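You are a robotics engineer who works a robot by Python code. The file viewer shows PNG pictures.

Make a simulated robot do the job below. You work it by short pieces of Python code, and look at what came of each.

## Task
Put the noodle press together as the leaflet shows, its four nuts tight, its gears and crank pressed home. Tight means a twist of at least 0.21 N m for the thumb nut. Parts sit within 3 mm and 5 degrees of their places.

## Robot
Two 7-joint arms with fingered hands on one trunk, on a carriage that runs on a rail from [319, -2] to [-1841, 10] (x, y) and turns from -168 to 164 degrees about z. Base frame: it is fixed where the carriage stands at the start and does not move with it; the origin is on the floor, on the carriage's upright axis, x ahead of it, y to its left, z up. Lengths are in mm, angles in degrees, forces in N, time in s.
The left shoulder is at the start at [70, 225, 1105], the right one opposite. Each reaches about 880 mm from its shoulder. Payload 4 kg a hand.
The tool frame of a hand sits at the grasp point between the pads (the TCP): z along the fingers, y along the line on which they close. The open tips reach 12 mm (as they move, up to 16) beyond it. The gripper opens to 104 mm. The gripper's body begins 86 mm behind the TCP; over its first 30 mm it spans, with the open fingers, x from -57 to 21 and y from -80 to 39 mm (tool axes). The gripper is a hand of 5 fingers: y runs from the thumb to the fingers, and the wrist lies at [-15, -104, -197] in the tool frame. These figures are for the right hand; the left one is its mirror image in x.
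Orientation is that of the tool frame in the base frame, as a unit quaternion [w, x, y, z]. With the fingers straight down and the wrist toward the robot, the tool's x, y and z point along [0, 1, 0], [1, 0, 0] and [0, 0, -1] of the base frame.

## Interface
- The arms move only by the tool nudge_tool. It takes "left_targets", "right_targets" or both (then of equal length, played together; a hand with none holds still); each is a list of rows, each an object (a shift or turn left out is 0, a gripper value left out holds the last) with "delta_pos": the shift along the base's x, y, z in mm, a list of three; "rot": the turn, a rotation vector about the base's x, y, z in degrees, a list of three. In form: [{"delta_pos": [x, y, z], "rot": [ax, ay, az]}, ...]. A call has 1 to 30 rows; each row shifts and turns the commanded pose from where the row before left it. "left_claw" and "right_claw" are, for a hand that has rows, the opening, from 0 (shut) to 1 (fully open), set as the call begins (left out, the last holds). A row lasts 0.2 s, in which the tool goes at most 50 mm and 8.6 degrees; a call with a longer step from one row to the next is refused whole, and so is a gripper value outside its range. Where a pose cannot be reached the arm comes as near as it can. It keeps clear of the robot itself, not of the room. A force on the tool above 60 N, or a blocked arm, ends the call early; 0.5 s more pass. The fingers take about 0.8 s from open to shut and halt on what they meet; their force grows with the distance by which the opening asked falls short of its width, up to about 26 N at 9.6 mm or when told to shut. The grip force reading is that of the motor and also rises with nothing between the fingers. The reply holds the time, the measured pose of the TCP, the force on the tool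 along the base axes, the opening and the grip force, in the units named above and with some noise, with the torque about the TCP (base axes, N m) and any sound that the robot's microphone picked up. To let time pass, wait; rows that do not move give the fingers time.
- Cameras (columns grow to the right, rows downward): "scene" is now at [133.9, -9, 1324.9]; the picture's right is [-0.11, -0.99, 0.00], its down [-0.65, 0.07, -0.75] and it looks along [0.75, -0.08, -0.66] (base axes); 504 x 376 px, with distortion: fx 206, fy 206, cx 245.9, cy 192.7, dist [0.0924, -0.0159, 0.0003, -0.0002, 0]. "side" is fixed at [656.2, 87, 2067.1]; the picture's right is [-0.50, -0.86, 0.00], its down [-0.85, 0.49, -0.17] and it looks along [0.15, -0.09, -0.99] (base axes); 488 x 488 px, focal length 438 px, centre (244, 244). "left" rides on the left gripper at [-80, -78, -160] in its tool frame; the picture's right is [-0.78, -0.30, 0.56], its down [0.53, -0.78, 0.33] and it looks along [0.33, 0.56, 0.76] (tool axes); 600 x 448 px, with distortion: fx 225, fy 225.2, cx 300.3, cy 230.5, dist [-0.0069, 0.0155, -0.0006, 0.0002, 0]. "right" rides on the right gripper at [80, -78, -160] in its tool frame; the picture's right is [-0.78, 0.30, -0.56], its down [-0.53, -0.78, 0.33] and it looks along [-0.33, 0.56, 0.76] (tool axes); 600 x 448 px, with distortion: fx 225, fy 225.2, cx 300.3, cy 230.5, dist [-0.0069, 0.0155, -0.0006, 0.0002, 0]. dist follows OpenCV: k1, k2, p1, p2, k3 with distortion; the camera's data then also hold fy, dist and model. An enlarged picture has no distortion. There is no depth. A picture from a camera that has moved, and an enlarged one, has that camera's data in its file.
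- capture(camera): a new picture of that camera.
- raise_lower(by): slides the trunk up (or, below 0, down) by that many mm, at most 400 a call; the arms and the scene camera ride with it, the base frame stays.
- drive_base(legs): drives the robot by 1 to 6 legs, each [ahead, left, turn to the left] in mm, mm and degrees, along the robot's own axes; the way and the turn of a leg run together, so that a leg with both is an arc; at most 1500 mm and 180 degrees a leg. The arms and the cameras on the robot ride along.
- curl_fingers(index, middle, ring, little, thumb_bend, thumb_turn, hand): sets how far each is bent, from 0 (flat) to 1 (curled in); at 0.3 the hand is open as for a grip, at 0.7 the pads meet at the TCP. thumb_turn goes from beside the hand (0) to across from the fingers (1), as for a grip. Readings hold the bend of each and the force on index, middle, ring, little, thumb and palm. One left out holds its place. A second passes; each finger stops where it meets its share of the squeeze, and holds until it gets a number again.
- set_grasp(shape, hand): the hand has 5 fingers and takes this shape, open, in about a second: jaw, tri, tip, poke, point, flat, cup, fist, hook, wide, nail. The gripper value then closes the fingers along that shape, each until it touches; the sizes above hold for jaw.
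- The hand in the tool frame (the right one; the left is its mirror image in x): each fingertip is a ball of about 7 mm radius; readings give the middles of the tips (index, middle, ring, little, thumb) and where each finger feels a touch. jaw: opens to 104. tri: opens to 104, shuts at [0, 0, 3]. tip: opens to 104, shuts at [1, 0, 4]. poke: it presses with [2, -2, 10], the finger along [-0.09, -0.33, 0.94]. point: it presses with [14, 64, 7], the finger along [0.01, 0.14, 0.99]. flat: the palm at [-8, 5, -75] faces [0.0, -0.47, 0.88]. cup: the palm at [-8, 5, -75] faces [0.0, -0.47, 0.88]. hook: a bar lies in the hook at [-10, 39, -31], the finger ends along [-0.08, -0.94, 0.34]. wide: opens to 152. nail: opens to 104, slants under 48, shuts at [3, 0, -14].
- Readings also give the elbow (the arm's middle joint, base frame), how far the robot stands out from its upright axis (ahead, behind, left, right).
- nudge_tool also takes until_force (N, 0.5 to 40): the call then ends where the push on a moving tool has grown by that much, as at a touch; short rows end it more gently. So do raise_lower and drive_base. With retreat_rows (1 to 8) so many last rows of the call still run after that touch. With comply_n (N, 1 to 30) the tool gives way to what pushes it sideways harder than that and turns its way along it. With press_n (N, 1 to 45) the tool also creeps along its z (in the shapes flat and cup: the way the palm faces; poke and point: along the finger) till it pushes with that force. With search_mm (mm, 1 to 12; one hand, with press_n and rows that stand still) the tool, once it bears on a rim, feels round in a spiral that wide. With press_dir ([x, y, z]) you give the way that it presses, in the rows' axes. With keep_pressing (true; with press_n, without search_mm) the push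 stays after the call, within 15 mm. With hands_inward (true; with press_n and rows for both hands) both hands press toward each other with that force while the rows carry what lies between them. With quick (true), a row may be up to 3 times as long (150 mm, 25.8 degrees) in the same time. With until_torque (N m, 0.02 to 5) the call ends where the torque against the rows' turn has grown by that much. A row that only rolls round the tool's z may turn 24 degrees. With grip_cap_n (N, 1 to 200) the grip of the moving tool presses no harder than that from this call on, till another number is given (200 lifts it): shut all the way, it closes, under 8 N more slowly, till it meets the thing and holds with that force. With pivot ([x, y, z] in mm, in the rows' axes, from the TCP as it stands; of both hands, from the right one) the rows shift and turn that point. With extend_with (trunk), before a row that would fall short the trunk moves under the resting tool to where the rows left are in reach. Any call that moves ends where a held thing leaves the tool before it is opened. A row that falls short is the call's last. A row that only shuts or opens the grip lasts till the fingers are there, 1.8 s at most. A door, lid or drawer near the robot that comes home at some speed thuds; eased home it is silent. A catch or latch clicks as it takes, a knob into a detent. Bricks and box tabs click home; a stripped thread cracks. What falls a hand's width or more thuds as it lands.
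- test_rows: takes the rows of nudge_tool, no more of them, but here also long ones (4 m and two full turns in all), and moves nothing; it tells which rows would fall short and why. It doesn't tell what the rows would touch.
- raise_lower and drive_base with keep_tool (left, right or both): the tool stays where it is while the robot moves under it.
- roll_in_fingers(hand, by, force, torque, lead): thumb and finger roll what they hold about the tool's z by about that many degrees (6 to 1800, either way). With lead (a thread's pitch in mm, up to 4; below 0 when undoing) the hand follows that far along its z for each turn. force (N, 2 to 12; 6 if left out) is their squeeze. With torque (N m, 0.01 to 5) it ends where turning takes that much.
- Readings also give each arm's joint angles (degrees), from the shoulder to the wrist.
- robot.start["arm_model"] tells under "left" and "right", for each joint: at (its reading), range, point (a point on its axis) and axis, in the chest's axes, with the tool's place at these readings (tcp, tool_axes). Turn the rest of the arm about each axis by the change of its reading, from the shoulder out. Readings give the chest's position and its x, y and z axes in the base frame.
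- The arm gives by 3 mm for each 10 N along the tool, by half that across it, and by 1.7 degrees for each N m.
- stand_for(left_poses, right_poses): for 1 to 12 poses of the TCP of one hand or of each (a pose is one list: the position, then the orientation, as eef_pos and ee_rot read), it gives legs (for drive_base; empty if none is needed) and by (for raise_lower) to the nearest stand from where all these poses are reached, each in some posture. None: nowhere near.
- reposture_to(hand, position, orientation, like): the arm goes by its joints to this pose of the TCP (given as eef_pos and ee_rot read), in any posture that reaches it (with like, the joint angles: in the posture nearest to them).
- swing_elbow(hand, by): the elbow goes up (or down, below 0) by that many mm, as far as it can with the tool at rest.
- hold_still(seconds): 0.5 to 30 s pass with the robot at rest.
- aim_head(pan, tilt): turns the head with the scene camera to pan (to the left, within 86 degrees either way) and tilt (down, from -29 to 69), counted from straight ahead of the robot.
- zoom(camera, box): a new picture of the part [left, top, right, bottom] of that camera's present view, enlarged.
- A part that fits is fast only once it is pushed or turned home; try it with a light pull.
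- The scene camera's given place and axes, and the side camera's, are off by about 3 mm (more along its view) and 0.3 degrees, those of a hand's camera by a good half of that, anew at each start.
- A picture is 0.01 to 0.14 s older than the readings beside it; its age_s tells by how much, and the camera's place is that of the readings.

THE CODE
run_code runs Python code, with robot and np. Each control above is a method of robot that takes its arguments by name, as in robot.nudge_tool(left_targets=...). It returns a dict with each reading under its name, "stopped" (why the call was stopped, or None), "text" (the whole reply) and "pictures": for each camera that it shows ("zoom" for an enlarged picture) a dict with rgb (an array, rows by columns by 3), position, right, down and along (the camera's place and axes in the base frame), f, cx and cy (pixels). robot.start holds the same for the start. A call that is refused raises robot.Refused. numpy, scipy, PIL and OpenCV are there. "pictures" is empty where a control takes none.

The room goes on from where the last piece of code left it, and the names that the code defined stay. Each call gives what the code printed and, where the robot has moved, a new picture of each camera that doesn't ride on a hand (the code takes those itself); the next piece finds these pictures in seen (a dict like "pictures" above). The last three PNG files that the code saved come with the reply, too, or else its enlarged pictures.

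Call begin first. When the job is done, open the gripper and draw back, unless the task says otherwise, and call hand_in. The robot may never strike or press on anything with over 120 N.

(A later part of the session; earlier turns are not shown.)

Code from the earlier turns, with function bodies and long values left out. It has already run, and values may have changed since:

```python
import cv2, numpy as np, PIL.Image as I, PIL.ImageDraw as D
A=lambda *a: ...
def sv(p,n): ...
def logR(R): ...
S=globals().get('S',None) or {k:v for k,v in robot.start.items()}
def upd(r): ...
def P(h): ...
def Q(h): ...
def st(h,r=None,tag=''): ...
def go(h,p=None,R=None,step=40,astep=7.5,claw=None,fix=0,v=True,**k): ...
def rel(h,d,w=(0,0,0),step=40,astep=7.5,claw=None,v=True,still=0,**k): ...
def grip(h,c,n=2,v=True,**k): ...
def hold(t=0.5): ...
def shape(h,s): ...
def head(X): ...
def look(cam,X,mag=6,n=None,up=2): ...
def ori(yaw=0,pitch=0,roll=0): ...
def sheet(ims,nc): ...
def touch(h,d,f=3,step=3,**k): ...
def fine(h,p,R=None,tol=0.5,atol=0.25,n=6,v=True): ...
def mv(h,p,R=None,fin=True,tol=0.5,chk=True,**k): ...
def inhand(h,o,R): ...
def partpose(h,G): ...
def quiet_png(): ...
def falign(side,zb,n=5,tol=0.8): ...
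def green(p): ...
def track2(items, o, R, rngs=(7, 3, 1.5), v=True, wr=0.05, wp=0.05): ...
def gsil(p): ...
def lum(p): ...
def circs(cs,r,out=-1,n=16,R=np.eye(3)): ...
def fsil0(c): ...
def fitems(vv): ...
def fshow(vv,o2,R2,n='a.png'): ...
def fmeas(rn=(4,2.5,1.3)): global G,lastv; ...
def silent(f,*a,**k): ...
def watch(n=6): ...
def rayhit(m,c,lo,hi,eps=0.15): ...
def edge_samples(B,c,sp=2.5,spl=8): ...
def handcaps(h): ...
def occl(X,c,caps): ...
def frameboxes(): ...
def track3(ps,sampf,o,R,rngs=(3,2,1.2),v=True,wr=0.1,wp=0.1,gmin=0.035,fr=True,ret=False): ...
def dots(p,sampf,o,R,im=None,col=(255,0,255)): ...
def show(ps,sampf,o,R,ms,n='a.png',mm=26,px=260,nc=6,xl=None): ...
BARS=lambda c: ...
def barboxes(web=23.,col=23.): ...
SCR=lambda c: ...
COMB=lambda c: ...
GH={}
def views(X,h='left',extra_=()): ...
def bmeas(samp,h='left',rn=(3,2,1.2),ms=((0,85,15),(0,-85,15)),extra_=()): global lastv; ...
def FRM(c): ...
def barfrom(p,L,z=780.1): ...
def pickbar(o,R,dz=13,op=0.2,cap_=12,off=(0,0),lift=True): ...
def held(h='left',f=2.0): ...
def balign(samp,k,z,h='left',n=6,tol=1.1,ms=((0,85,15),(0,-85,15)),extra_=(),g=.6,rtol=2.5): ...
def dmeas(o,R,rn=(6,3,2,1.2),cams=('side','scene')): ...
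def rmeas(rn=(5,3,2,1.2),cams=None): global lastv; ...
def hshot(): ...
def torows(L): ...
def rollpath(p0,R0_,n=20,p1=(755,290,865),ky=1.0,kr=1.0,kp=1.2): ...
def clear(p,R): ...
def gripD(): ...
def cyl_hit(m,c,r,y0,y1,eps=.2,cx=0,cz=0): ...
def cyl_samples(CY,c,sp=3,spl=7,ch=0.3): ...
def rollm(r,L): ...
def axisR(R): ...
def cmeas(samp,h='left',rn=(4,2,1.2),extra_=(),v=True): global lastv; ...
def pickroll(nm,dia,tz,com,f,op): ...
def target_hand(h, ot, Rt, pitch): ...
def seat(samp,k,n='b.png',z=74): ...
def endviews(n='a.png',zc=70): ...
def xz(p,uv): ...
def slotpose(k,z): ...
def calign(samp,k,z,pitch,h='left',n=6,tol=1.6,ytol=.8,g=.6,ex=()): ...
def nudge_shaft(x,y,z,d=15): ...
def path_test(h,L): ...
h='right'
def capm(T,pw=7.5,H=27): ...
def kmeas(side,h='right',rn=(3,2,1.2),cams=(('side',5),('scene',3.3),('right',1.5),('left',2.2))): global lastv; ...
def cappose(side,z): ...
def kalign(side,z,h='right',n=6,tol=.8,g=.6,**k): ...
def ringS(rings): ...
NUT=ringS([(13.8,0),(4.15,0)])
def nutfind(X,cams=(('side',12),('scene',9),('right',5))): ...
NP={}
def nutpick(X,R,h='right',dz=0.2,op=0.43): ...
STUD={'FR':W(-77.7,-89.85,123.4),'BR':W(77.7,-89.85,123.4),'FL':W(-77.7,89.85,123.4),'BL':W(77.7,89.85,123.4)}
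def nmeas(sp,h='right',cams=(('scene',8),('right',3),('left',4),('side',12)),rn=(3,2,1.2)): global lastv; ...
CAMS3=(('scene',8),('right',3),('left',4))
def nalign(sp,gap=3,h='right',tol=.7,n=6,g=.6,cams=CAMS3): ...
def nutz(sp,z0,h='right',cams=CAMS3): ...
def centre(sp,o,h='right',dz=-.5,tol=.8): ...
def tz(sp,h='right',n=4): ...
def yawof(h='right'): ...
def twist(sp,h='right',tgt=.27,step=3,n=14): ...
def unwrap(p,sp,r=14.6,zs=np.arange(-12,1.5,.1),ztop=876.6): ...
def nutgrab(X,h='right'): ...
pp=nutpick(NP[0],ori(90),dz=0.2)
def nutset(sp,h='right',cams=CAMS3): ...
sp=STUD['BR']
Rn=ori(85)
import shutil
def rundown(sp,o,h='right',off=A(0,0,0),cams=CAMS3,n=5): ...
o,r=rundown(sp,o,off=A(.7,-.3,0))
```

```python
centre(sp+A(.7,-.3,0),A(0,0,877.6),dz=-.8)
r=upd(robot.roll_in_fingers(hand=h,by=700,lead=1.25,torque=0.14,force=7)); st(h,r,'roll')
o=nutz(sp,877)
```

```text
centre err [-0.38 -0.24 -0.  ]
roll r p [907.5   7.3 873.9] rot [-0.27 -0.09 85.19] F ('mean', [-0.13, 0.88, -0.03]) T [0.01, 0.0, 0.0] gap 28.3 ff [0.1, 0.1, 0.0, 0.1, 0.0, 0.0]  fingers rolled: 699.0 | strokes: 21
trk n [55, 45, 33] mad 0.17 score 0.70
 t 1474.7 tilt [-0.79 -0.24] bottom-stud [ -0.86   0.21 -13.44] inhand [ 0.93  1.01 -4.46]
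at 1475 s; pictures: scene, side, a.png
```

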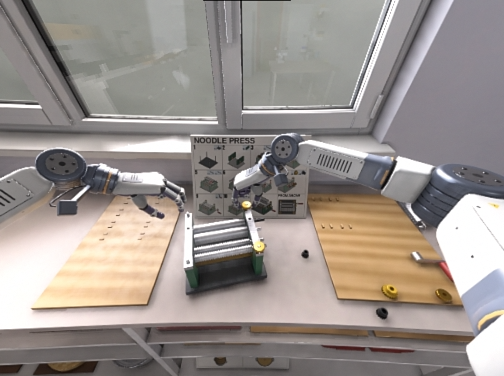

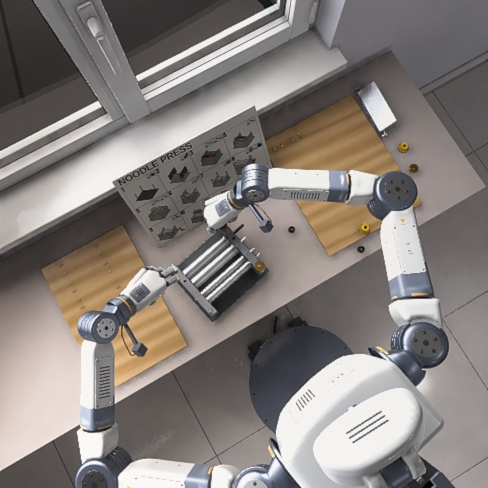

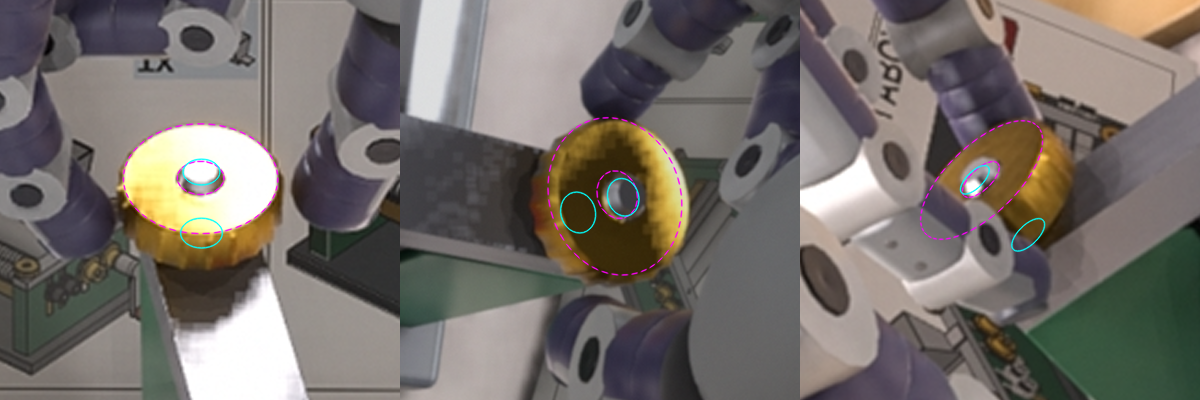

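```python
def trigrip(sp,tp,yaw,h='right',first=True):
    Rn=ori(yaw)
    if first:
        grip(h,0.45,n=3,v=False,grip_cap_n=8); rel(h,(0,0,35),step=10,v=False); shape(h,'tri')
        mv(h,A(tp[0],tp[1],tp[2]+24),Rn,claw=0.42,fin=False); fine(h,tp+A(0,0,24),Rn,tol=.8,n=3)
        touch(h,tp-P(h),f=3,step=3); hold(.5)
    else:
        grip(h,0.42,n=4,v=False,grip_cap_n=8); go(h,tp,Rn,astep=5,v=False); hold(.5)
    centre(tp,tp,h,dz=0)
    grip(h,0.22,n=6,grip_cap_n=5,v=False)
    grip(h,0.12,n=5,grip_cap_n=24); print(S[h+'_touch'])
tp=A(sp[0]+.3,sp[1]-.3,876.6)
trigrip(sp,tp,100)
v0=look('scene',sp,9,None,1.5)
t=twist(sp,tgt=.28,step=4,n=14); print(tz(sp,h,6))
v1=look('scene',sp,9,'b.png',1.5)
sv(cv2.resize(np.vstack([unwrap(v0,sp),unwrap(v1,sp)]),None,fx=2,fy=2),'a.png')
```

```text
tri r p [907.4   7.  909.2] rot [-0.18  0.   85.19] F [ 0.1 -0.2  0.7] T [0.01, -0.02, 0.02] gap 96.4 ff [0.0, 0.0, 0.1, 0.0, 0.0, 0.0]  
go err 2.5/0.3 r p [907.9   9.2 902.8] rot [ 0.    0.37 99.87] F [0.1 0.1 0.9] T [0.03, 0.03, 0.02] gap 52.3 ff [0.1, 0.1, 0.0, 0.0, 0.0, 0.0]  
fine 2 err [ 0.82 -0.54  1.  ]/0.53 r p [908.8   7.4 901.6] rot [ -0.46  -0.09 100.33] F [0.6 0.  0.3] T [0.02, 0.03, -0.02] gap 43.3 ff [0.0, 0.0, 0.0, 0.0, 0.0, 0.0]  
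touch r p [907.1   7.  876.1] rot [ -0.46  -0.09 100.33] F [ 0.4  0.2 -0.6] T [0.0, 0.01, -0.02] gap 43.3 ff [0.0, 0.0, 0.0, 0.0, 0.1, 0.0]  
centre err [-0.78  0.16 -0.4 ]
grip r p [907.9   8.4 874.1] rot [ -0.28  -0.09 100.33] F ('mean', [0.58, -0.02, 0.12]) T [0.07, -0.01, -0.02] gap 20.2 ff [10.7, 8.9, 0.1, 0.0, 19.4, 0.0]  
[[8.3, 12.4, 4.0], [-7.4, 11.1, 2.6], None, None, [-0.6, -14.1, 2.0]]
0 yaw 96.2 T 0.020 F [ 0.99  0.   -0.07] ff [ 9.7  8.6 18.3] [ 9.  -9.5 -1. ] None 
1 yaw 92.5 T 0.165 F [ 2.92  0.11 -0.03] ff [ 9.8  8.5 19.6] [ 9.7 -9.6 -1. ] None 
2 yaw 88.7 T 0.265 F [ 3.22  0.42 -0.28] ff [12.3  8.3 21.5] [ 7.9 -8.6 -0.6] None 
3 yaw 84.7 T 0.267 F [ 5.1   0.62 -0.13] ff [13.   9.7 22.9] [ 8.8 -7.8  0.3] None 
4 yaw 80.5 T 0.311 F [ 5.82  0.7  -0.05] ff [13.   9.7 22.5] [ 8.8 -7.8  0.3] None 
(np.float64(0.300844242058354), array([5.16, 0.56, 0.12]))
at 1508 s; pictures: scene, side, b.png, a.png
```

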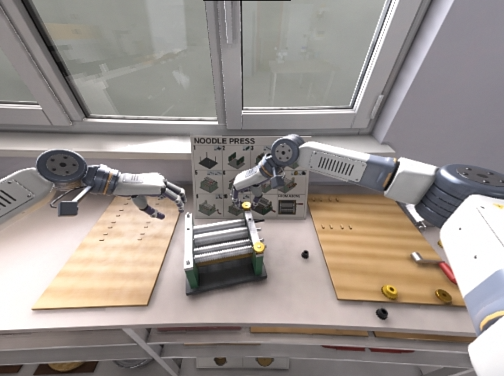

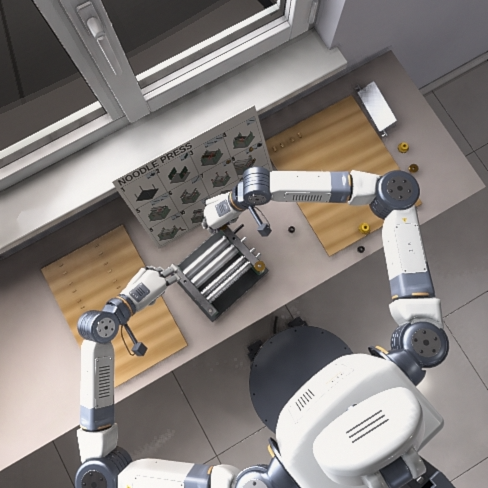

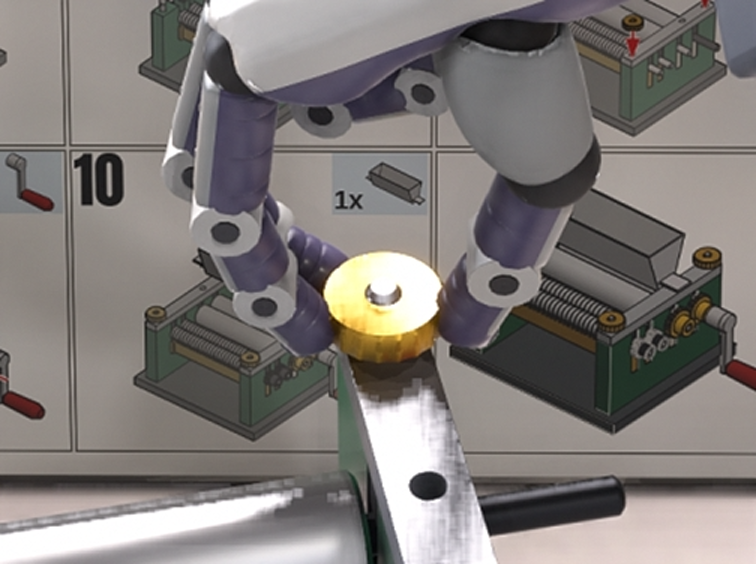

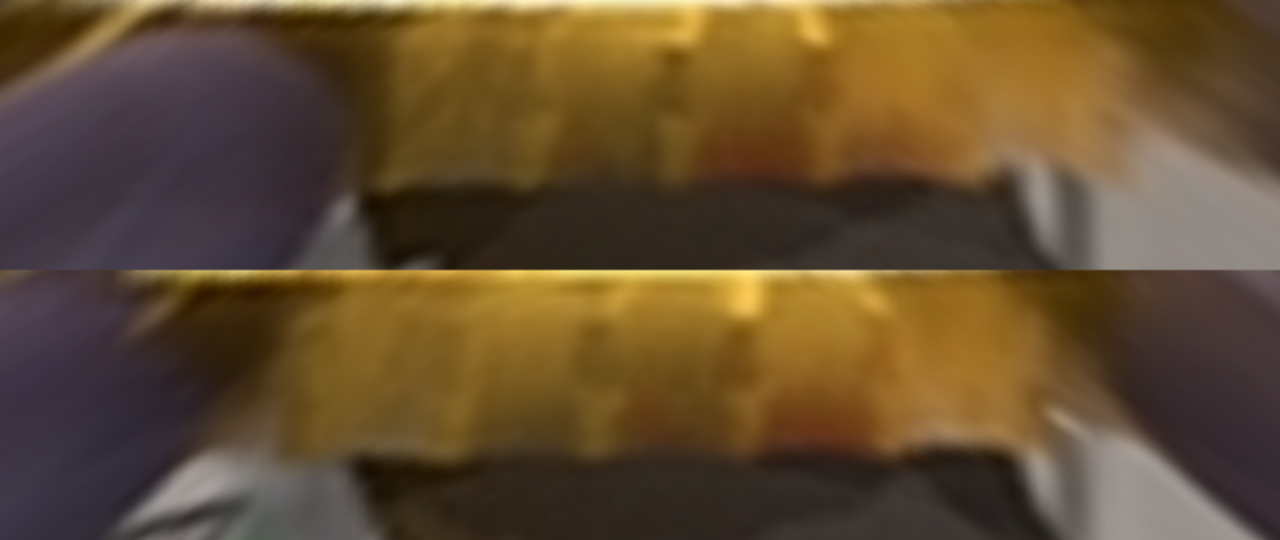

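```python
grip(h,0.45,n=4,grip_cap_n=8)
rel(h,(0,0,50),step=12)
shape(h,'tip')
mv('left',A(780,370,890),ori(-70,15),fin=False)
X=NP[2]; Rn=ori(30)
path_test(h,[(A(800,-300,930),ori(50)),(X+A(0,0,60),Rn),(X,Rn)])
mv(h,A(800,-300,930),ori(50),fin=False,claw=.43)
head(X)
pp=nutpick(X,Rn,dz=0.0)
if np.linalg.norm(P(h)-pp)<2.2: nutgrab(X)
```

```text
grip r p [907.1   9.4 876.1] rot [-0.53 -0.18 80.48] F ('mean', [0.99, 0.25, -0.44]) T [0.02, 0.0, -0.01] gap 46.9 ff [0.0, 0.0, 0.0, 0.0, 0.0, 0.0]  
rel r p [907.6   9.3 927.1] rot [-0.35 -0.18 80.02] F [ 0.1 -0.4 -0.1] T [-0.02, 0.02, 0.01] gap 46.9 ff [0.1, 0.1, 0.0, 0.0, 0.0, 0.0]  
tip r p [907.6   9.1 926.9] rot [-0.35 -0.18 80.02] F [-0.3 -0.3 -0.1] T [0.01, -0.01, -0.02] gap 102.0 ff [0.0, 0.0, 0.1, 0.0, 0.1, 0.0]  
go err 2.8/0.2 l p [781.  370.  892.6] rot [ -9.09 -13.25 -69.7 ] F [1.  0.1 1.4] T [0.02, 0.02, -0.03] gap 41.3 ff [0.0, 0.0, 0.0, 0.1, 0.0, 0.0]  
every row is in reach
go err 3.2/0.3 r p [ 802.  -302.5  930.3] rot [ 0.25  0.08 50.12] F [ 0.5 -0.6  0.4] T [-0.06, 0.0, 0.0] gap 43.0 ff [0.1, 0.1, 0.0, 0.0, 0.0, 0.1]  
go err 3.5/0.5 r p [ 697.7 -493.3  823.1] rot [ 0.33 -0.33 30.15] F [-0.6  0.2 -0.1] T [0.04, 0.01, -0.03] gap 43.3 ff [0.0, 0.0, 0.1, 0.1, 0.1, 0.0]  
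go err 1.0/0.4 r p [ 699.  -495.2  778. ] rot [-0.33  0.16 30.15] F [-0.2  0.2 -0.1] T [0.0, -0.02, 0.02] gap 43.3 ff [0.0, 0.0, 0.1, 0.1, 0.0, 0.0]  
fine 2 err [0.99 0.23 1.05]/0.43 r p [ 700.8 -495.6  779.2] rot [ 0.25 -0.25 30.25] F [-0.6  0.6 -0.2] T [0.01, 0.0, 0.02] gap 43.3 ff [0.0, 0.1, 0.1, 0.0, 0.0, 0.0]  
trk n [58] mad 0.07 score 1.07
hand cam says [-0.83 -0.49  0.  ]
touch r p [ 699.  -497.4  763.3] rot [ 0.25 -0.25 30.25] F [ 0.1  0.3 -0.1] T [-0.02, 0.01, 0.04] gap 43.3 ff [0.0, 0.0, 0.0, 0.0, 0.1, 0.0]  
fine 3 err [ 0.91 -1.02  0.95]/0.41 r p [ 700.3 -497.1  765.1] rot [ 0.    0.33 30.25] F [ 0.3 -0.3  0.5] T [0.02, 0.01, -0.02] gap 43.3 ff [0.1, 0.1, 0.0, 0.1, 0.0, 0.0]  
err [ 0.81 -1.12  0.85] [[ 725.78 -482.16  760.84]
 [ 674.42 -511.77  762.36]]
grip r p [ 700.1 -497.3  764.7] rot [ 0.    0.33 30.25] F ('mean', [-0.1, 0.14, 0.05]) T [-0.01, 0.02, 0.0] gap 26.8 ff [3.4, 0.0, 0.0, 0.1, 3.6, 0.1]  
[[  0.2  20.    3.9]
 [ -0.4 -20.4   2.1]] [[2.0, 15.5, 4.3], None, None, None, [-1.2, -14.5, 2.7]]
rel r p [ 700.2 -496.8  788.2] rot [ 0.    0.33 30.25] F [ 0.2 -0.5 -0.2] T [0.03, -0.02, 0.01] gap 26.8 ff [3.3, 0.0, 0.1, 0.0, 3.5, 0.1]  
trk n [45, 39] mad 0.13 score 1.01
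[ 701.34 -496.69  786.01] [ 0.44 -0.17  0.02] [-0.58  1.23  1.88]
at 1533 s; pictures: scene, side, a.png
```

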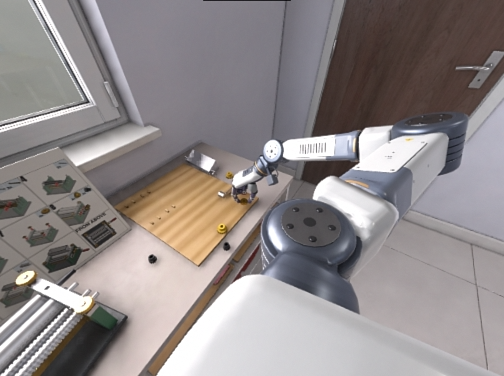

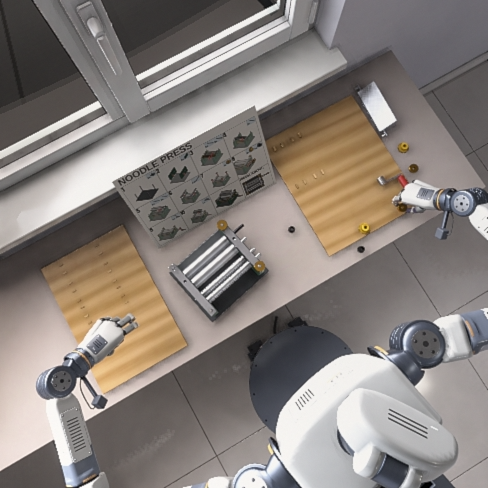

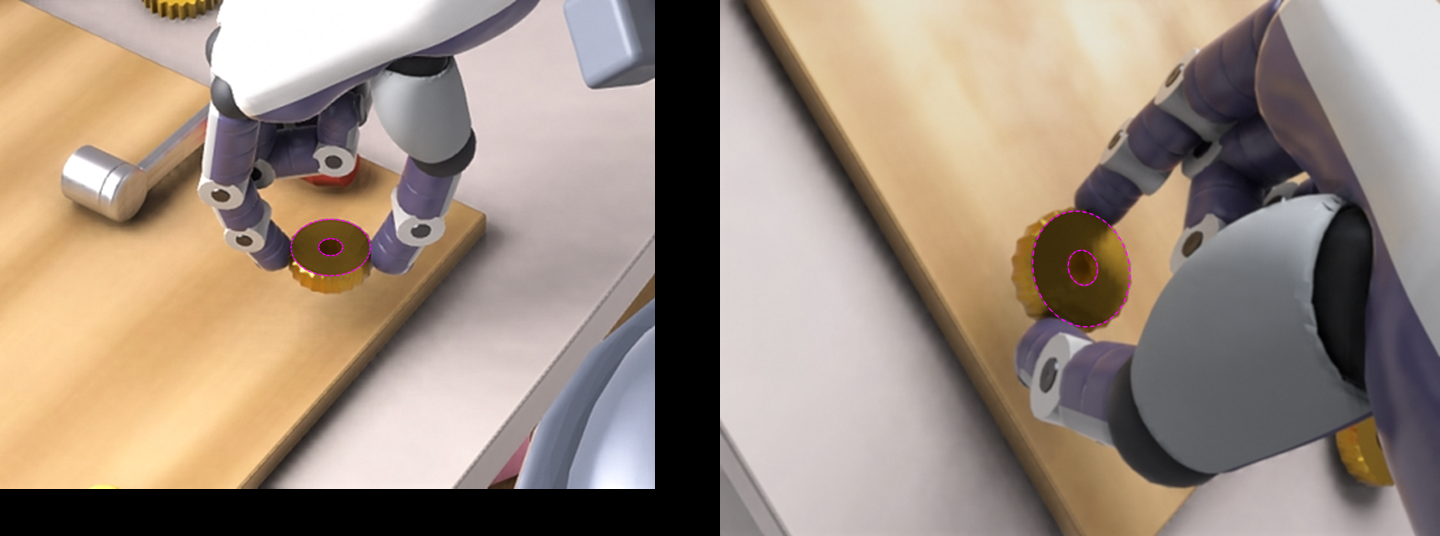

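```python
grip(h,0.16,n=4,grip_cap_n=7); held(h,1.5)
sp=STUD['BL']; Rn=ori(85)
path_test(h,[(A(720,-450,930),ori(35)),(A(820,-100,950),ori(70)),(sp+A(0,0,50),Rn),(sp,Rn)])
mv(h,A(720,-450,930),ori(35),fin=False); held(h,1.5)
mv(h,A(820,-100,950),ori(70),fin=False); held(h,1.5)
mv(h,sp+A(0,0,45),Rn,fin=False); held(h,1.5)
head(sp); hold(.6)
o,R=nmeas(sp,h,CAMS3)
shutil.copy('a.png','b.png')
o=nutset(sp)
```

```text
grip r p [ 700.1 -496.8  787.8] rot [ 0.    0.33 30.25] F ('mean', [-0.05, 0.1, -0.51]) T [0.03, 0.04, 0.03] gap 26.6 ff [3.1, 0.1, 0.0, 0.0, 3.3, 0.2]  
every row is in reach
go err 2.7/0.6 r p [ 718.1 -451.3  928.6] rot [-0.08 -0.25 34.46] F [ 0.3  0.2 -0.7] T [0.0, -0.03, 0.01] gap 26.5 ff [3.0, 0.0, 0.1, 0.0, 3.2, 0.1]  
go err 3.1/0.4 r p [821.5 -98.5 952.3] rot [ 0.09 -0.26 70.3 ] F [ 0.3  0.2 -0.5] T [-0.02, -0.04, 0.0] gap 26.5 ff [2.8, 0.1, 0.0, 0.0, 2.9, 0.0]  
go err 3.0/0.1 r p [869.6 184.7 921. ] rot [ 0.09  0.09 84.96] F [-0.7 -0.1 -0.4] T [0.01, 0.02, -0.03] gap 25.6 ff [5.5, 0.1, 0.0, 0.0, 5.4, 0.1]  
trk n [42, 37, 24] mad 0.30 score 0.58
 t 1542.9 tilt [ 1.76 -5.64] bottom-stud [-0.12  1.46 27.52] inhand [-1.64 -0.55  1.65]
trk n [40, 37, 25] mad 0.29 score 0.64
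 t 1542.9 tilt [ 1.86 -5.84] bottom-stud [-0.2   1.47 27.54] inhand [-1.58 -0.59  1.64]
trk n [42, 37, 28] mad 0.18 score 0.79
 t 1545.1 tilt [-0.36 -1.53] bottom-stud [-0.33 -1.06  7.45] inhand [ 1.92  0.06 -0.34]
trk n [45, 40, 37] mad 0.14 score 1.00
 t 1546.9 tilt [-0.5  -0.51] bottom-stud [ 0.43 -1.33  4.37] inhand [ 1.63 -0.66 -0.37]
trk n [45, 37, 37] mad 0.15 score 0.91
 t 1548.7 tilt [-1.84  1.17] bottom-stud [ 1.28 -0.59  3.2 ] inhand [-0.18 -0.08  0.61]
trk n [45, 36, 36] mad 0.23 score 0.71
 t 1550.6 tilt [-1.18  0.27] bottom-stud [0.11 0.04 2.57] inhand [-0.58 -0.42 -0.56]
True
touch r p [870.6 184.6 881.9] rot [ 0.    0.   84.96] F [0.8 0.5 0.3] T [0.03, 0.01, -0.01] gap 24.1 ff [6.1, 0.1, 0.0, 0.0, 5.6, 0.0] STOP stopped in row 11 (right hand): the force on the tool changed by as much as was asked; the commanded pose now lies on the row's line, as far along as the tool got 
 r p [870.7 184.3 881.9] rot [ 0.    0.   84.96] F ('mean', [-0.05, 0.39, 0.15]) T [0.02, 0.02, -0.01] gap 24.0 ff [6.5, 0.1, 0.0, 0.1, 5.3, 0.1]  
trk n [40, 39, 37] mad 0.14 score 1.01
 t 1553.8 tilt [ 0.03 -0.49] bottom-stud [-0.63  0.1  -9.2 ] inhand [ 0.89 -0.36 -0.7 ]
at 1554 s; pictures: scene, side, b.png, a.png
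```

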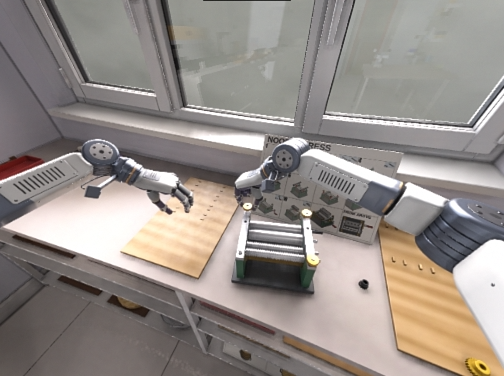

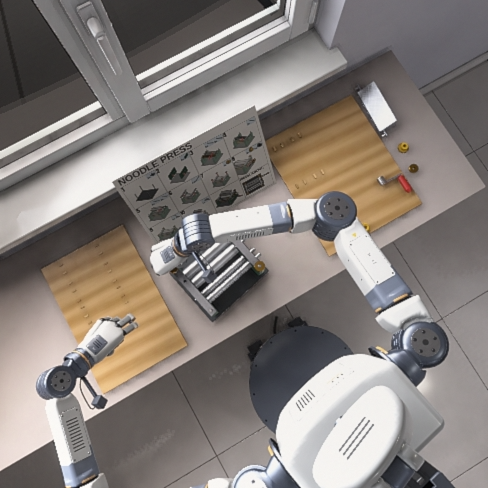

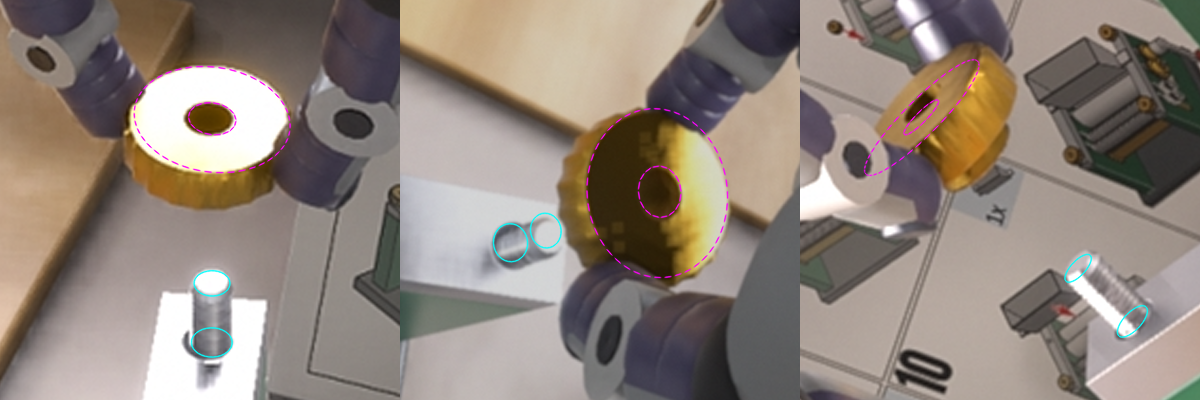

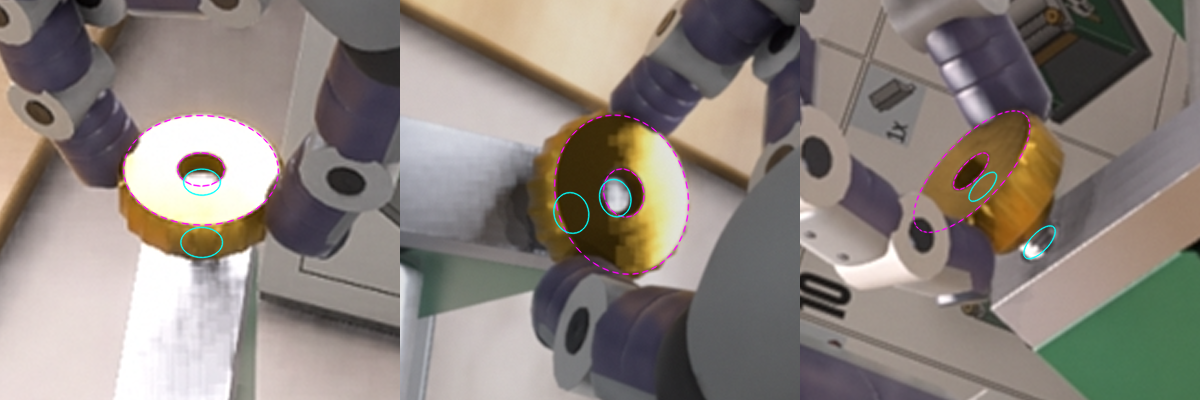

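```python
o,r=rundown(sp,o,off=A(0,0,0),n=4)
```

```text
roll r p [871.8 183.4 881.5] rot [ 0.    0.   84.96] F [-0.4  0.  -0.5] T [0.03, 0.01, -0.02] gap 29.9 ff [0.0, 0.0, 0.0, 0.1, 0.0, 0.1]  fingers rolled: 403.0 | strokes: 11
trk n [58, 50, 43] mad 0.18 score 0.79
 t 1576.3 tilt [0.37 0.16] bottom-stud [ -0.72  -0.39 -11.04] inhand [2.05 0.1  0.74]
centre err [-0.51 -1.83 -0.56]
roll r p [869.4 183.9 877.6] rot [ 0.    0.   84.96] F ('mean', [-0.51, 0.75, -0.01]) T [-0.01, 0.02, 0.03] gap 29.0 ff [0.1, 0.0, 0.0, 0.1, 0.0, 0.1]  fingers rolled: 603.0 | strokes: 16
trk n [56, 48, 42] mad 0.24 score 0.73
 t 1616.7 tilt [ 0.11 -0.01] bottom-stud [ -0.57  -0.31 -13.46] inhand [-0.47 -0.14 -0.74]
centre err [-0.21 -0.13  0.16]
roll r p [871.3 183.  877.2] rot [ 0.    0.   84.96] F ('mean', [0.4, 1.69, 0.15]) T [0.03, 0.01, 0.01] gap 31.2 ff [0.2, 0.0, 0.0, 0.0, 0.0, 0.0] STOP the twist at the wrist rose to the torque asked for fingers rolled: 339.0 | strokes: 8 | stopped: the twist at the wrist rose to the torque asked for
trk n [50, 48, 44] mad 0.15 score 0.82
 t 1639.0 tilt [ 0.23 -0.05] bottom-stud [ -0.33  -0.37 -14.61] inhand [1.22 0.55 0.01]
at 1639 s; pictures: scene, side, a.png
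```

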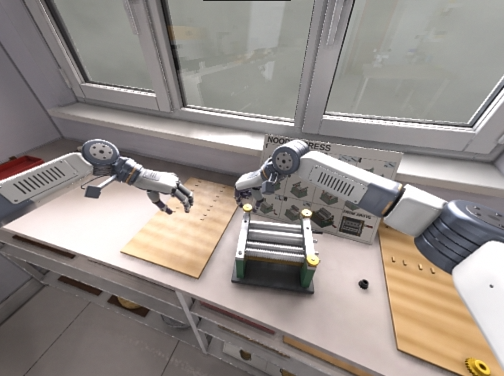

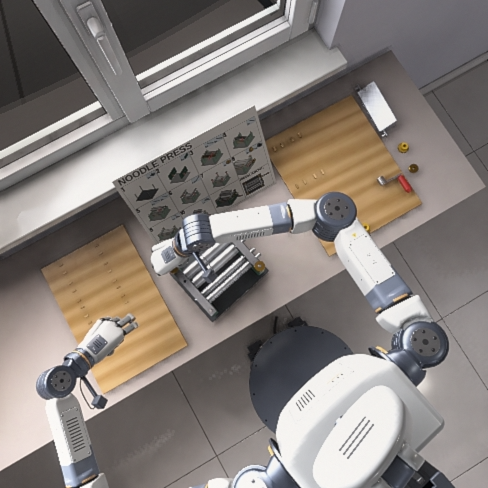

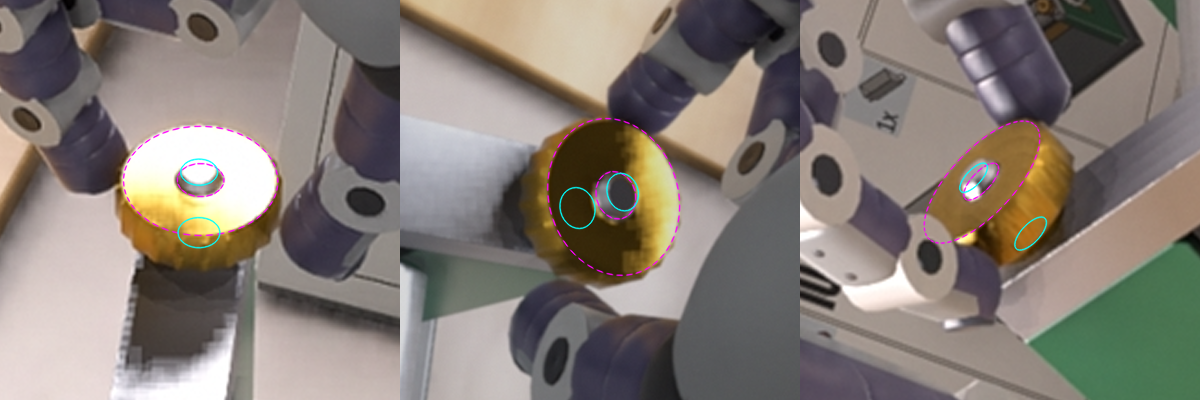

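```python
tp=A(sp[0],sp[1]-.3,876.3)
trigrip(sp,tp,105)
v0=look('scene',sp,9,None,1.5)
t=twist(sp,tgt=.29,step=4,n=14); print(tz(sp,h,6))
v1=look('scene',sp,9,'b.png',1.5)
sv(cv2.resize(np.vstack([unwrap(v0,sp),unwrap(v1,sp)]),None,fx=2,fy=2),'a.png')
```

```text
tri r p [870.8 184.2 912.2] rot [ 0.    0.   84.96] F [ 0.6  0.  -0.3] T [-0.01, 0.01, -0.01] gap 94.2 ff [0.0, 0.0, 0.1, 0.0, 0.0, 0.0]  
go err 2.0/0.5 r p [870.8 182.3 901.6] rot [ -0.19  -0.19 105.4 ] F [ 0.2  0.  -0.4] T [-0.02, 0.03, 0.02] gap 47.1 ff [0.1, 0.1, 0.0, 0.0, 0.0, 0.1]  
fine 2 err [-0.11 -0.23 -0.5 ]/0.32 r p [870.3 183.5 899.8] rot [ -0.09  -0.09 104.7 ] F [-0.1  0.6  0.2] T [-0.03, -0.01, 0.01] gap 43.5 ff [0.0, 0.1, 0.1, 0.0, 0.0, 0.0]  
touch r p [870.4 184.1 876.2] rot [ -0.09  -0.09 104.7 ] F [-0.1 -0.1 -0.4] T [0.0, -0.04, 0.02] gap 43.5 ff [0.0, 0.0, 0.0, 0.0, 0.0, 0.0]  
centre err [-0.11  0.37  0.1 ]
grip r p [870.4 183.7 876.3] rot [  0.    -0.19 104.93] F ('mean', [0.08, -0.73, -0.25]) T [-0.01, 0.02, 0.01] gap 20.0 ff [9.4, 9.7, 0.0, 0.1, 20.5, 0.1]  
[[5.9, 14.2, 3.4], [-7.0, 14.0, 2.5], None, None, [0.1, -13.4, 2.2]]
0 yaw 101.0 T 0.085 F [ 0.25  0.29 -0.27] ff [10.8  9.7 20.3] [ 9.3 -9.8 -2.4] None 
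1 yaw 97.5 T 0.150 F [ 1.44 -0.25  0.4 ] ff [11.   8.7 20.3] [  7.5 -10.1  -1.6] None 
2 yaw 93.6 T 0.225 F [ 1.67 -0.42 -0.18] ff [11.4  8.4 21.1] [ 8.2 -9.4 -2.5] None 
3 yaw 89.4 T 0.225 F [ 3.52 -0.83 -0.07] ff [10.9  8.6 21.5] [ 7.9 -9.5 -2.5] None 
4 yaw 85.8 T 0.267 F [ 3.93 -1.07 -0.2 ] ff [11.7  8.1 21.8] [ 7.7 -9.5 -1.2] None 
5 yaw 81.6 T 0.270 F [ 3.31 -1.73 -0.15] ff [11.7  7.9 22.1] [ 7.7 -9.5 -1.2] None 
6 yaw 77.5 T 0.279 F [ 3.84 -0.66 -0.09] ff [12.3  8.7 21.9] [ 7.7 -9.5 -1.2] None 
7 yaw 73.7 T 0.277 F [4.83 0.02 0.42] ff [12.5  9.2 21.9] [ 7.7 -9.1 -1.2] None 
8 yaw 69.6 T 0.345 F [ 5.07 -0.39  0.16] ff [12.6  9.1 21.9] [ 7.7 -8.3 -1.2] None 
(np.float64(0.31325147078638077), array([ 5.  , -0.26, -0.34]))
at 1671 s; pictures: scene, side, b.png, a.png
```

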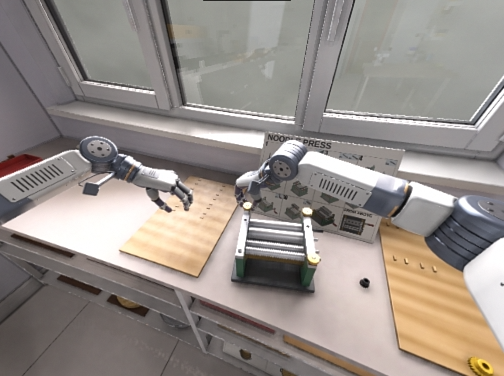

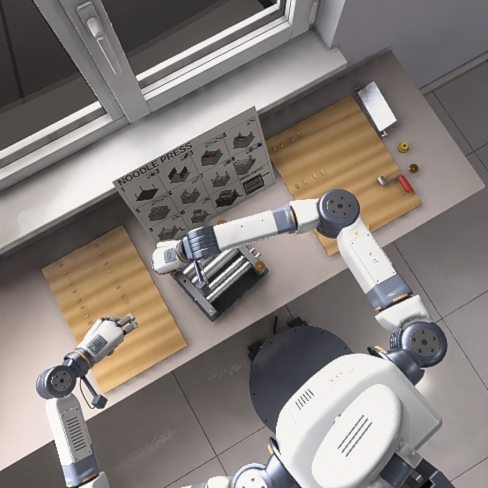

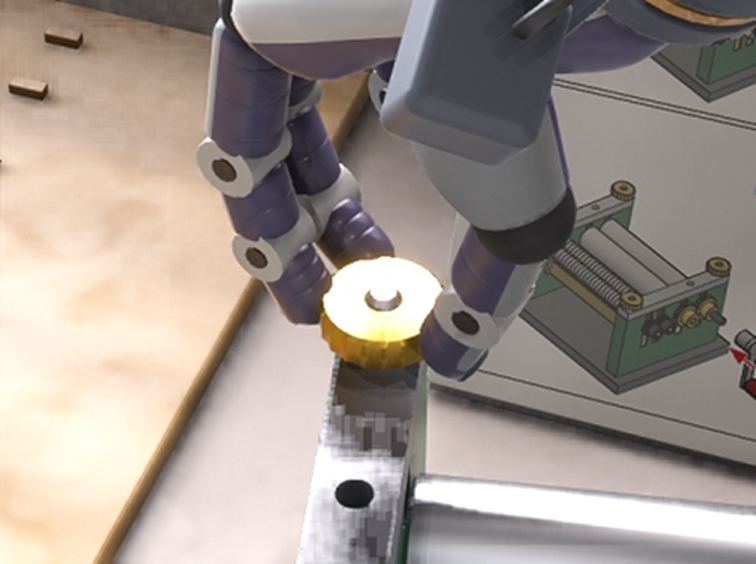

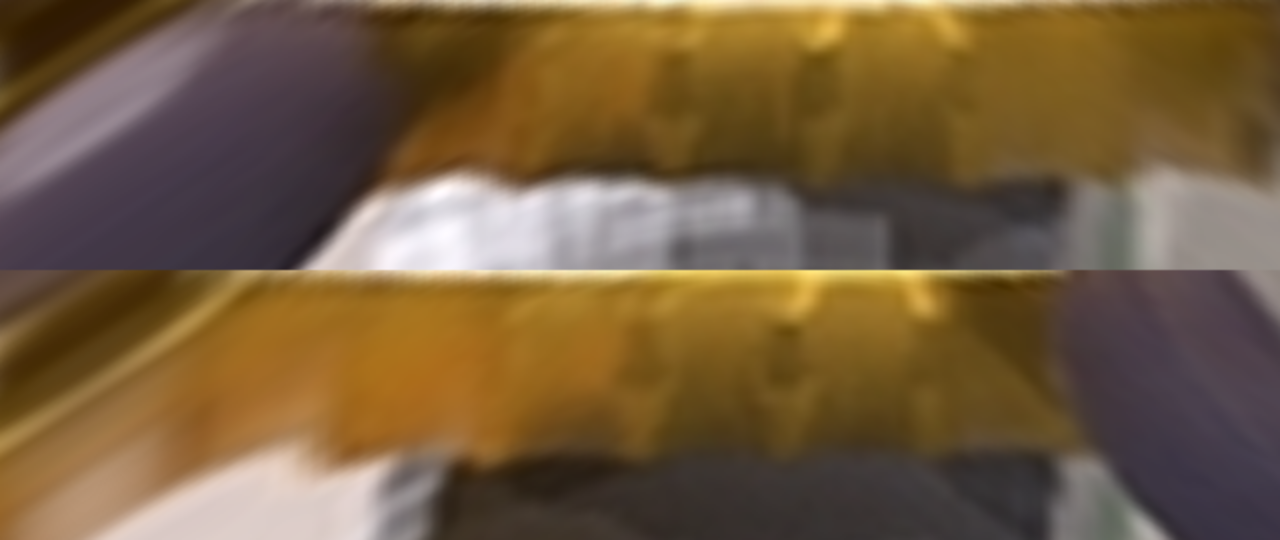

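```python
grip(h,0.45,n=4,grip_cap_n=8)
rel(h,(0,0,55),step=12)
shape(h,'tip')
X=NP[3]; Rn=ori(20)
path_test(h,[(A(820,-100,950),ori(70)),(A(800,-450,930),ori(30)),(X+A(0,0,60),Rn),(X,Rn)])
mv(h,A(820,-100,950),ori(70),fin=False,claw=.43)
mv(h,A(800,-450,930),ori(30),fin=False)
head(X)
X,vv=nutfind(X,(('side',12),('scene',9)))
X[2]=753.6
pp=nutpick(X,Rn,dz=0.0)
if np.linalg.norm(P(h)-pp)<2.2: nutgrab(X)
```

```text
grip r p [870.7 182.8 877.9] rot [ 0.09 -0.09 69.61] F ('mean', [1.17, 0.06, -0.08]) T [0.0, -0.03, 0.0] gap 47.5 ff [0.0, 0.1, 0.1, 0.0, 0.0, 0.0]  
rel r p [869.5 184.7 932.1] rot [ 0.17 -0.17 69.02] F [ 1.   0.2 -0.7] T [-0.01, 0.03, 0.01] gap 47.5 ff [0.0, 0.1, 0.0, 0.0, 0.1, 0.0]  
tip r p [869.3 184.8 931.6] rot [ 0.09 -0.09 69.02] F [-0.4 -0.1  0.1] T [-0.02, -0.04, 0.02] gap 98.7 ff [0.0, 0.0, 0.0, 0.1, 0.0, 0.0]  
every row is in reach
go err 1.6/0.2 r p [ 820.9 -101.   950.8] rot [-0.17  0.   70.08] F [ 1.2 -0.2  0.3] T [0.0, -0.01, 0.0] gap 44.9 ff [0.0, 0.0, 0.0, 0.0, 0.0, 0.0]  
go err 2.4/0.5 r p [ 799.9 -448.4  928.2] rot [ 0.33  0.33 30.15] F [0.4 0.5 0.3] T [-0.01, 0.0, -0.01] gap 45.1 ff [0.0, 0.1, 0.1, 0.1, 0.1, 0.0]  
1.02 [ 789.01 -610.63  755.82]
go err 2.9/0.4 r p [ 789.7 -611.3  816.3] rot [ 0.08 -0.24 19.7 ] F [ 0.1  0.6 -0.4] T [0.01, 0.02, -0.01] gap 45.1 ff [0.0, 0.0, 0.0, 0.1, 0.0, 0.1]  
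go err 4.0/0.5 r p [ 789.1 -614.2  765.7] rot [-0.33  0.33 19.79] F [0.  1.1 0.7] T [0.02, -0.02, -0.01] gap 45.1 ff [0.0, 0.1, 0.0, 0.1, 0.1, 0.1]  
fine 2 err [0.19 0.13 0.6 ]/0.23 r p [ 789.2 -610.5  768.2] rot [-0.08 -0.08 20.2 ] F [-0.2 -0.1 -0.7] T [-0.01, -0.02, 0.0] gap 45.1 ff [0.0, 0.1, 0.0, 0.1, 0.0, 0.0]  
trk n [57] mad 0.14 score 0.85
hand cam says [-0.37 -2.35  0.  ]
touch r p [ 789.1 -610.7  751.8] rot [-0.08 -0.08 20.2 ] F [-0.1 -0.1  0.2] T [0.04, -0.01, -0.02] gap 45.1 ff [0.5, 0.0, 0.0, 0.0, 0.1, 0.0]  
fine 3 err [ 0.68  1.9  -0.6 ]/0.38 r p [ 789.5 -609.9  753. ] rot [-0.08 -0.08 20.36] F [-0.1  0.3 -0.2] T [0.02, 0.01, -0.01] gap 45.1 ff [0.0, 0.0, 0.0, 0.1, 0.0, 0.0]  
err [ 0.48  1.8  -0.6 ] [[ 817.   -599.83  748.73]
 [ 761.23 -620.85  749.87]]
grip r p [ 789.4 -610.   752.8] rot [-0.08 -0.08 20.36] F ('mean', [0.18, -0.08, -0.07]) T [-0.03, -0.02, -0.02] gap 24.9 ff [6.8, 0.0, 0.1, 0.1, 6.9, 0.0]  
[[  0.6  17.1   4.3]
 [ -0.6 -21.    1.5]] [[0.2, 12.7, 4.0], None, None, None, [0.0, -15.3, 2.2]]
rel r p [ 788.  -612.8  777.8] rot [-0.16  0.33 19.79] F [ 0.7  0.6 -0.2] T [0.0, 0.02, -0.01] gap 24.9 ff [6.9, 0.0, 0.0, 0.1, 6.8, 0.0]  
trk n [42, 28] mad 0.19 score 0.59
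[ 785.76 -611.9   781.28] [ 2.81 -1.54 30.37] [ 1.6  -1.83 -3.77]
at 1696 s; pictures: scene, side, a.png
```

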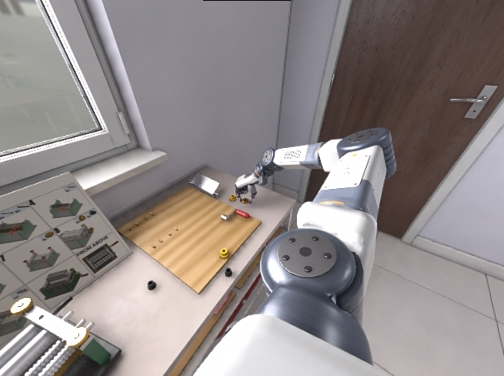

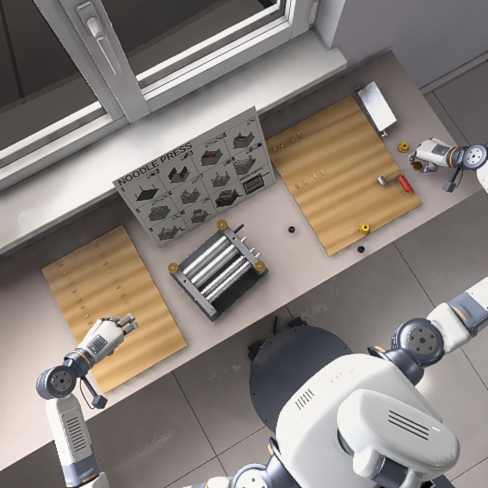

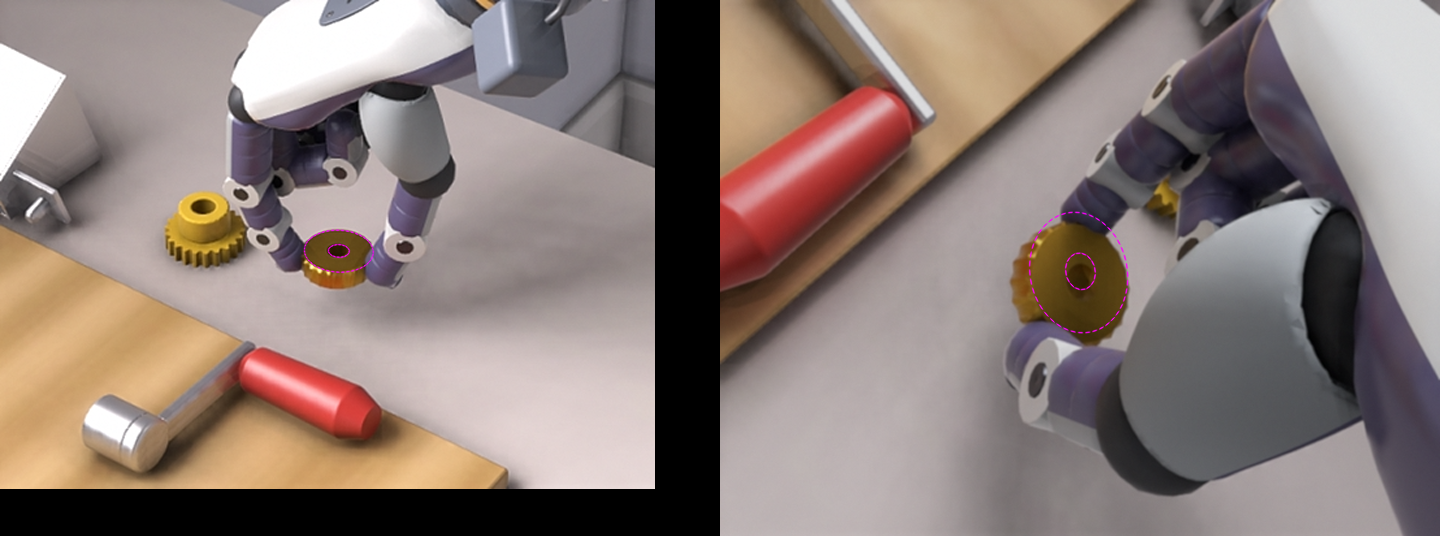

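```python
GH[h]=inhand(h,P(h)+Q(h)@A(0,-2,-.7),np.eye(3))
sp=STUD['FL']; Rn=ori(95)
path_test(h,[(A(790,-560,930),ori(25)),(A(820,-100,950),ori(70)),(sp+A(0,0,50),Rn),(sp,Rn),(sp,ori(110)),(sp,ori(65))])
mv(h,A(790,-560,930),ori(25),fin=False); held(h,1.5)
mv('left',A(710,340,890),ori(-70,15),fin=False)
mv(h,A(820,-100,950),ori(70),fin=False); held(h,1.5)
mv(h,sp+A(0,0,45),Rn,fin=False); held(h,1.5)
head(sp); hold(.6)
o,R=nmeas(sp,h,CAMS3,rn=(4,3,2,1.2))
```

```text
every row is in reach
go err 1.4/0.2 r p [ 789.9 -560.2  931.4] rot [ 0.16  0.16 24.91] F [-0.4  0.1  0. ] T [0.03, 0.02, -0.02] gap 24.9 ff [6.8, 0.1, 0.1, 0.1, 6.8, 0.0]  
go err 1.9/0.2 l p [709.8 338.7 891.4] rot [ -9.   -13.16 -69.59] F [ 0.  -0.1  0.6] T [0.01, 0.0, -0.01] gap 41.3 ff [0.0, 0.0, 0.0, 0.1, 0.1, 0.0]  
go err 2.3/0.6 r p [818.9 -98.1 949.2] rot [ 0.   -0.52 70.3 ] F [-0.1  0.3  0.3] T [0.01, -0.02, 0.02] gap 24.9 ff [6.8, 0.0, 0.1, 0.1, 6.8, 0.0]  
go err 1.5/0.5 r p [719.1 152.9 924.6] rot [-0.27  0.46 95.04] F [0.8 0.  0.7] T [-0.02, -0.01, 0.02] gap 25.1 ff [6.8, 0.1, 0.1, 0.1, 6.9, 0.1]  
trk n [40, 37, 18] mad 0.25 score 0.62
 t 1705.4 tilt [1.39 1.38] bottom-stud [ 2.89 -0.38 33.22] inhand [-2.11 -1.06 -0.41]
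at 1705 s; pictures: scene, side, a.png
```

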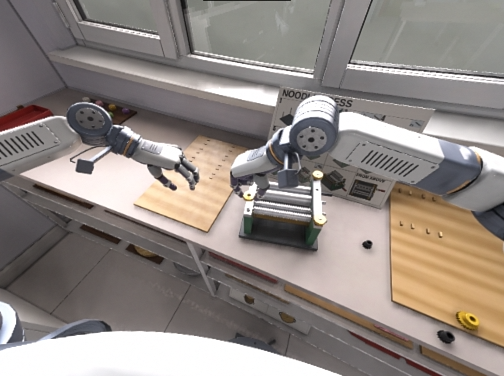

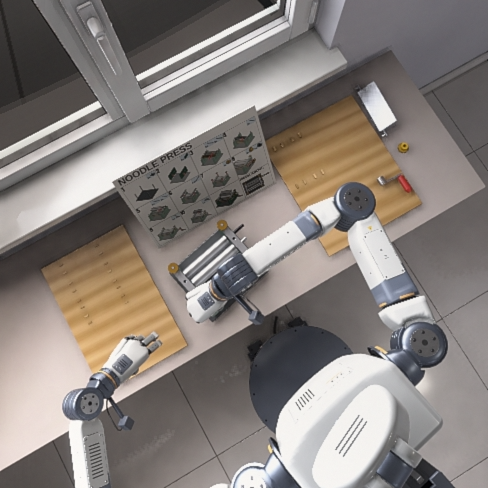

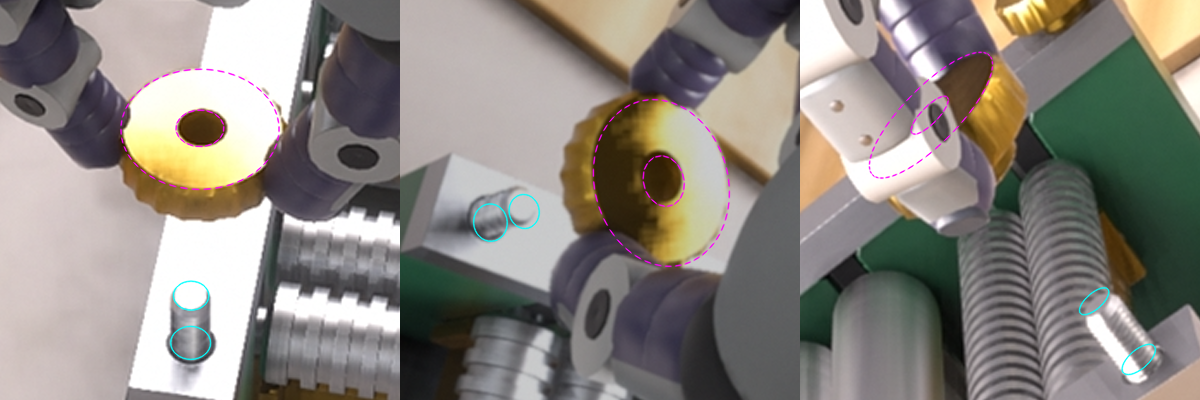

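```python
o=nutset(sp)
```

```text
trk n [37, 37, 12] mad 0.20 score 0.65
 t 1705.4 tilt [-1.07  0.62] bottom-stud [ 3.02 -0.32 33.78] inhand [-1.66 -1.13 -0.97]
trk n [38, 33, 13] mad 0.14 score 0.87
 t 1707.6 tilt [1.64 1.59] bottom-stud [ 0.3  -1.79  0.67] inhand [-3.44 -0.33  0.63]
trk n [38, 31, 12] mad 0.14 score 0.93
 t 1709.3 tilt [1.5  1.73] bottom-stud [-0.15 -0.52  3.38] inhand [-2.45 -1.54 -0.07]
True
touch r p [716.3 152.8 882.6] rot [-0.09  0.27 94.93] F [-0.8  1.4 -0.7] T [0.04, -0.02, -0.01] gap 21.6 ff [2.7, 0.0, 0.1, 0.1, 1.1, 0.0] STOP stopped in row 11 (right hand): the force on the tool changed by as much as was asked; the commanded pose now lies on the row's line, as far along as the tool got 
 r p [716.3 152.9 882.5] rot [-0.09  0.27 95.04] F ('mean', [-0.65, 1.14, -1.31]) T [0.02, 0.0, 0.0] gap 21.9 ff [5.1, 0.0, 0.0, 0.1, 4.0, 0.1]  
trk n [40, 32, 12] mad 0.25 score 0.62
 t 1712.5 tilt [-1.79 -0.22] bottom-stud [  0.21   0.35 -10.38] inhand [-1.81 -0.96  1.09]
at 1713 s; pictures: scene, side, a.png
```

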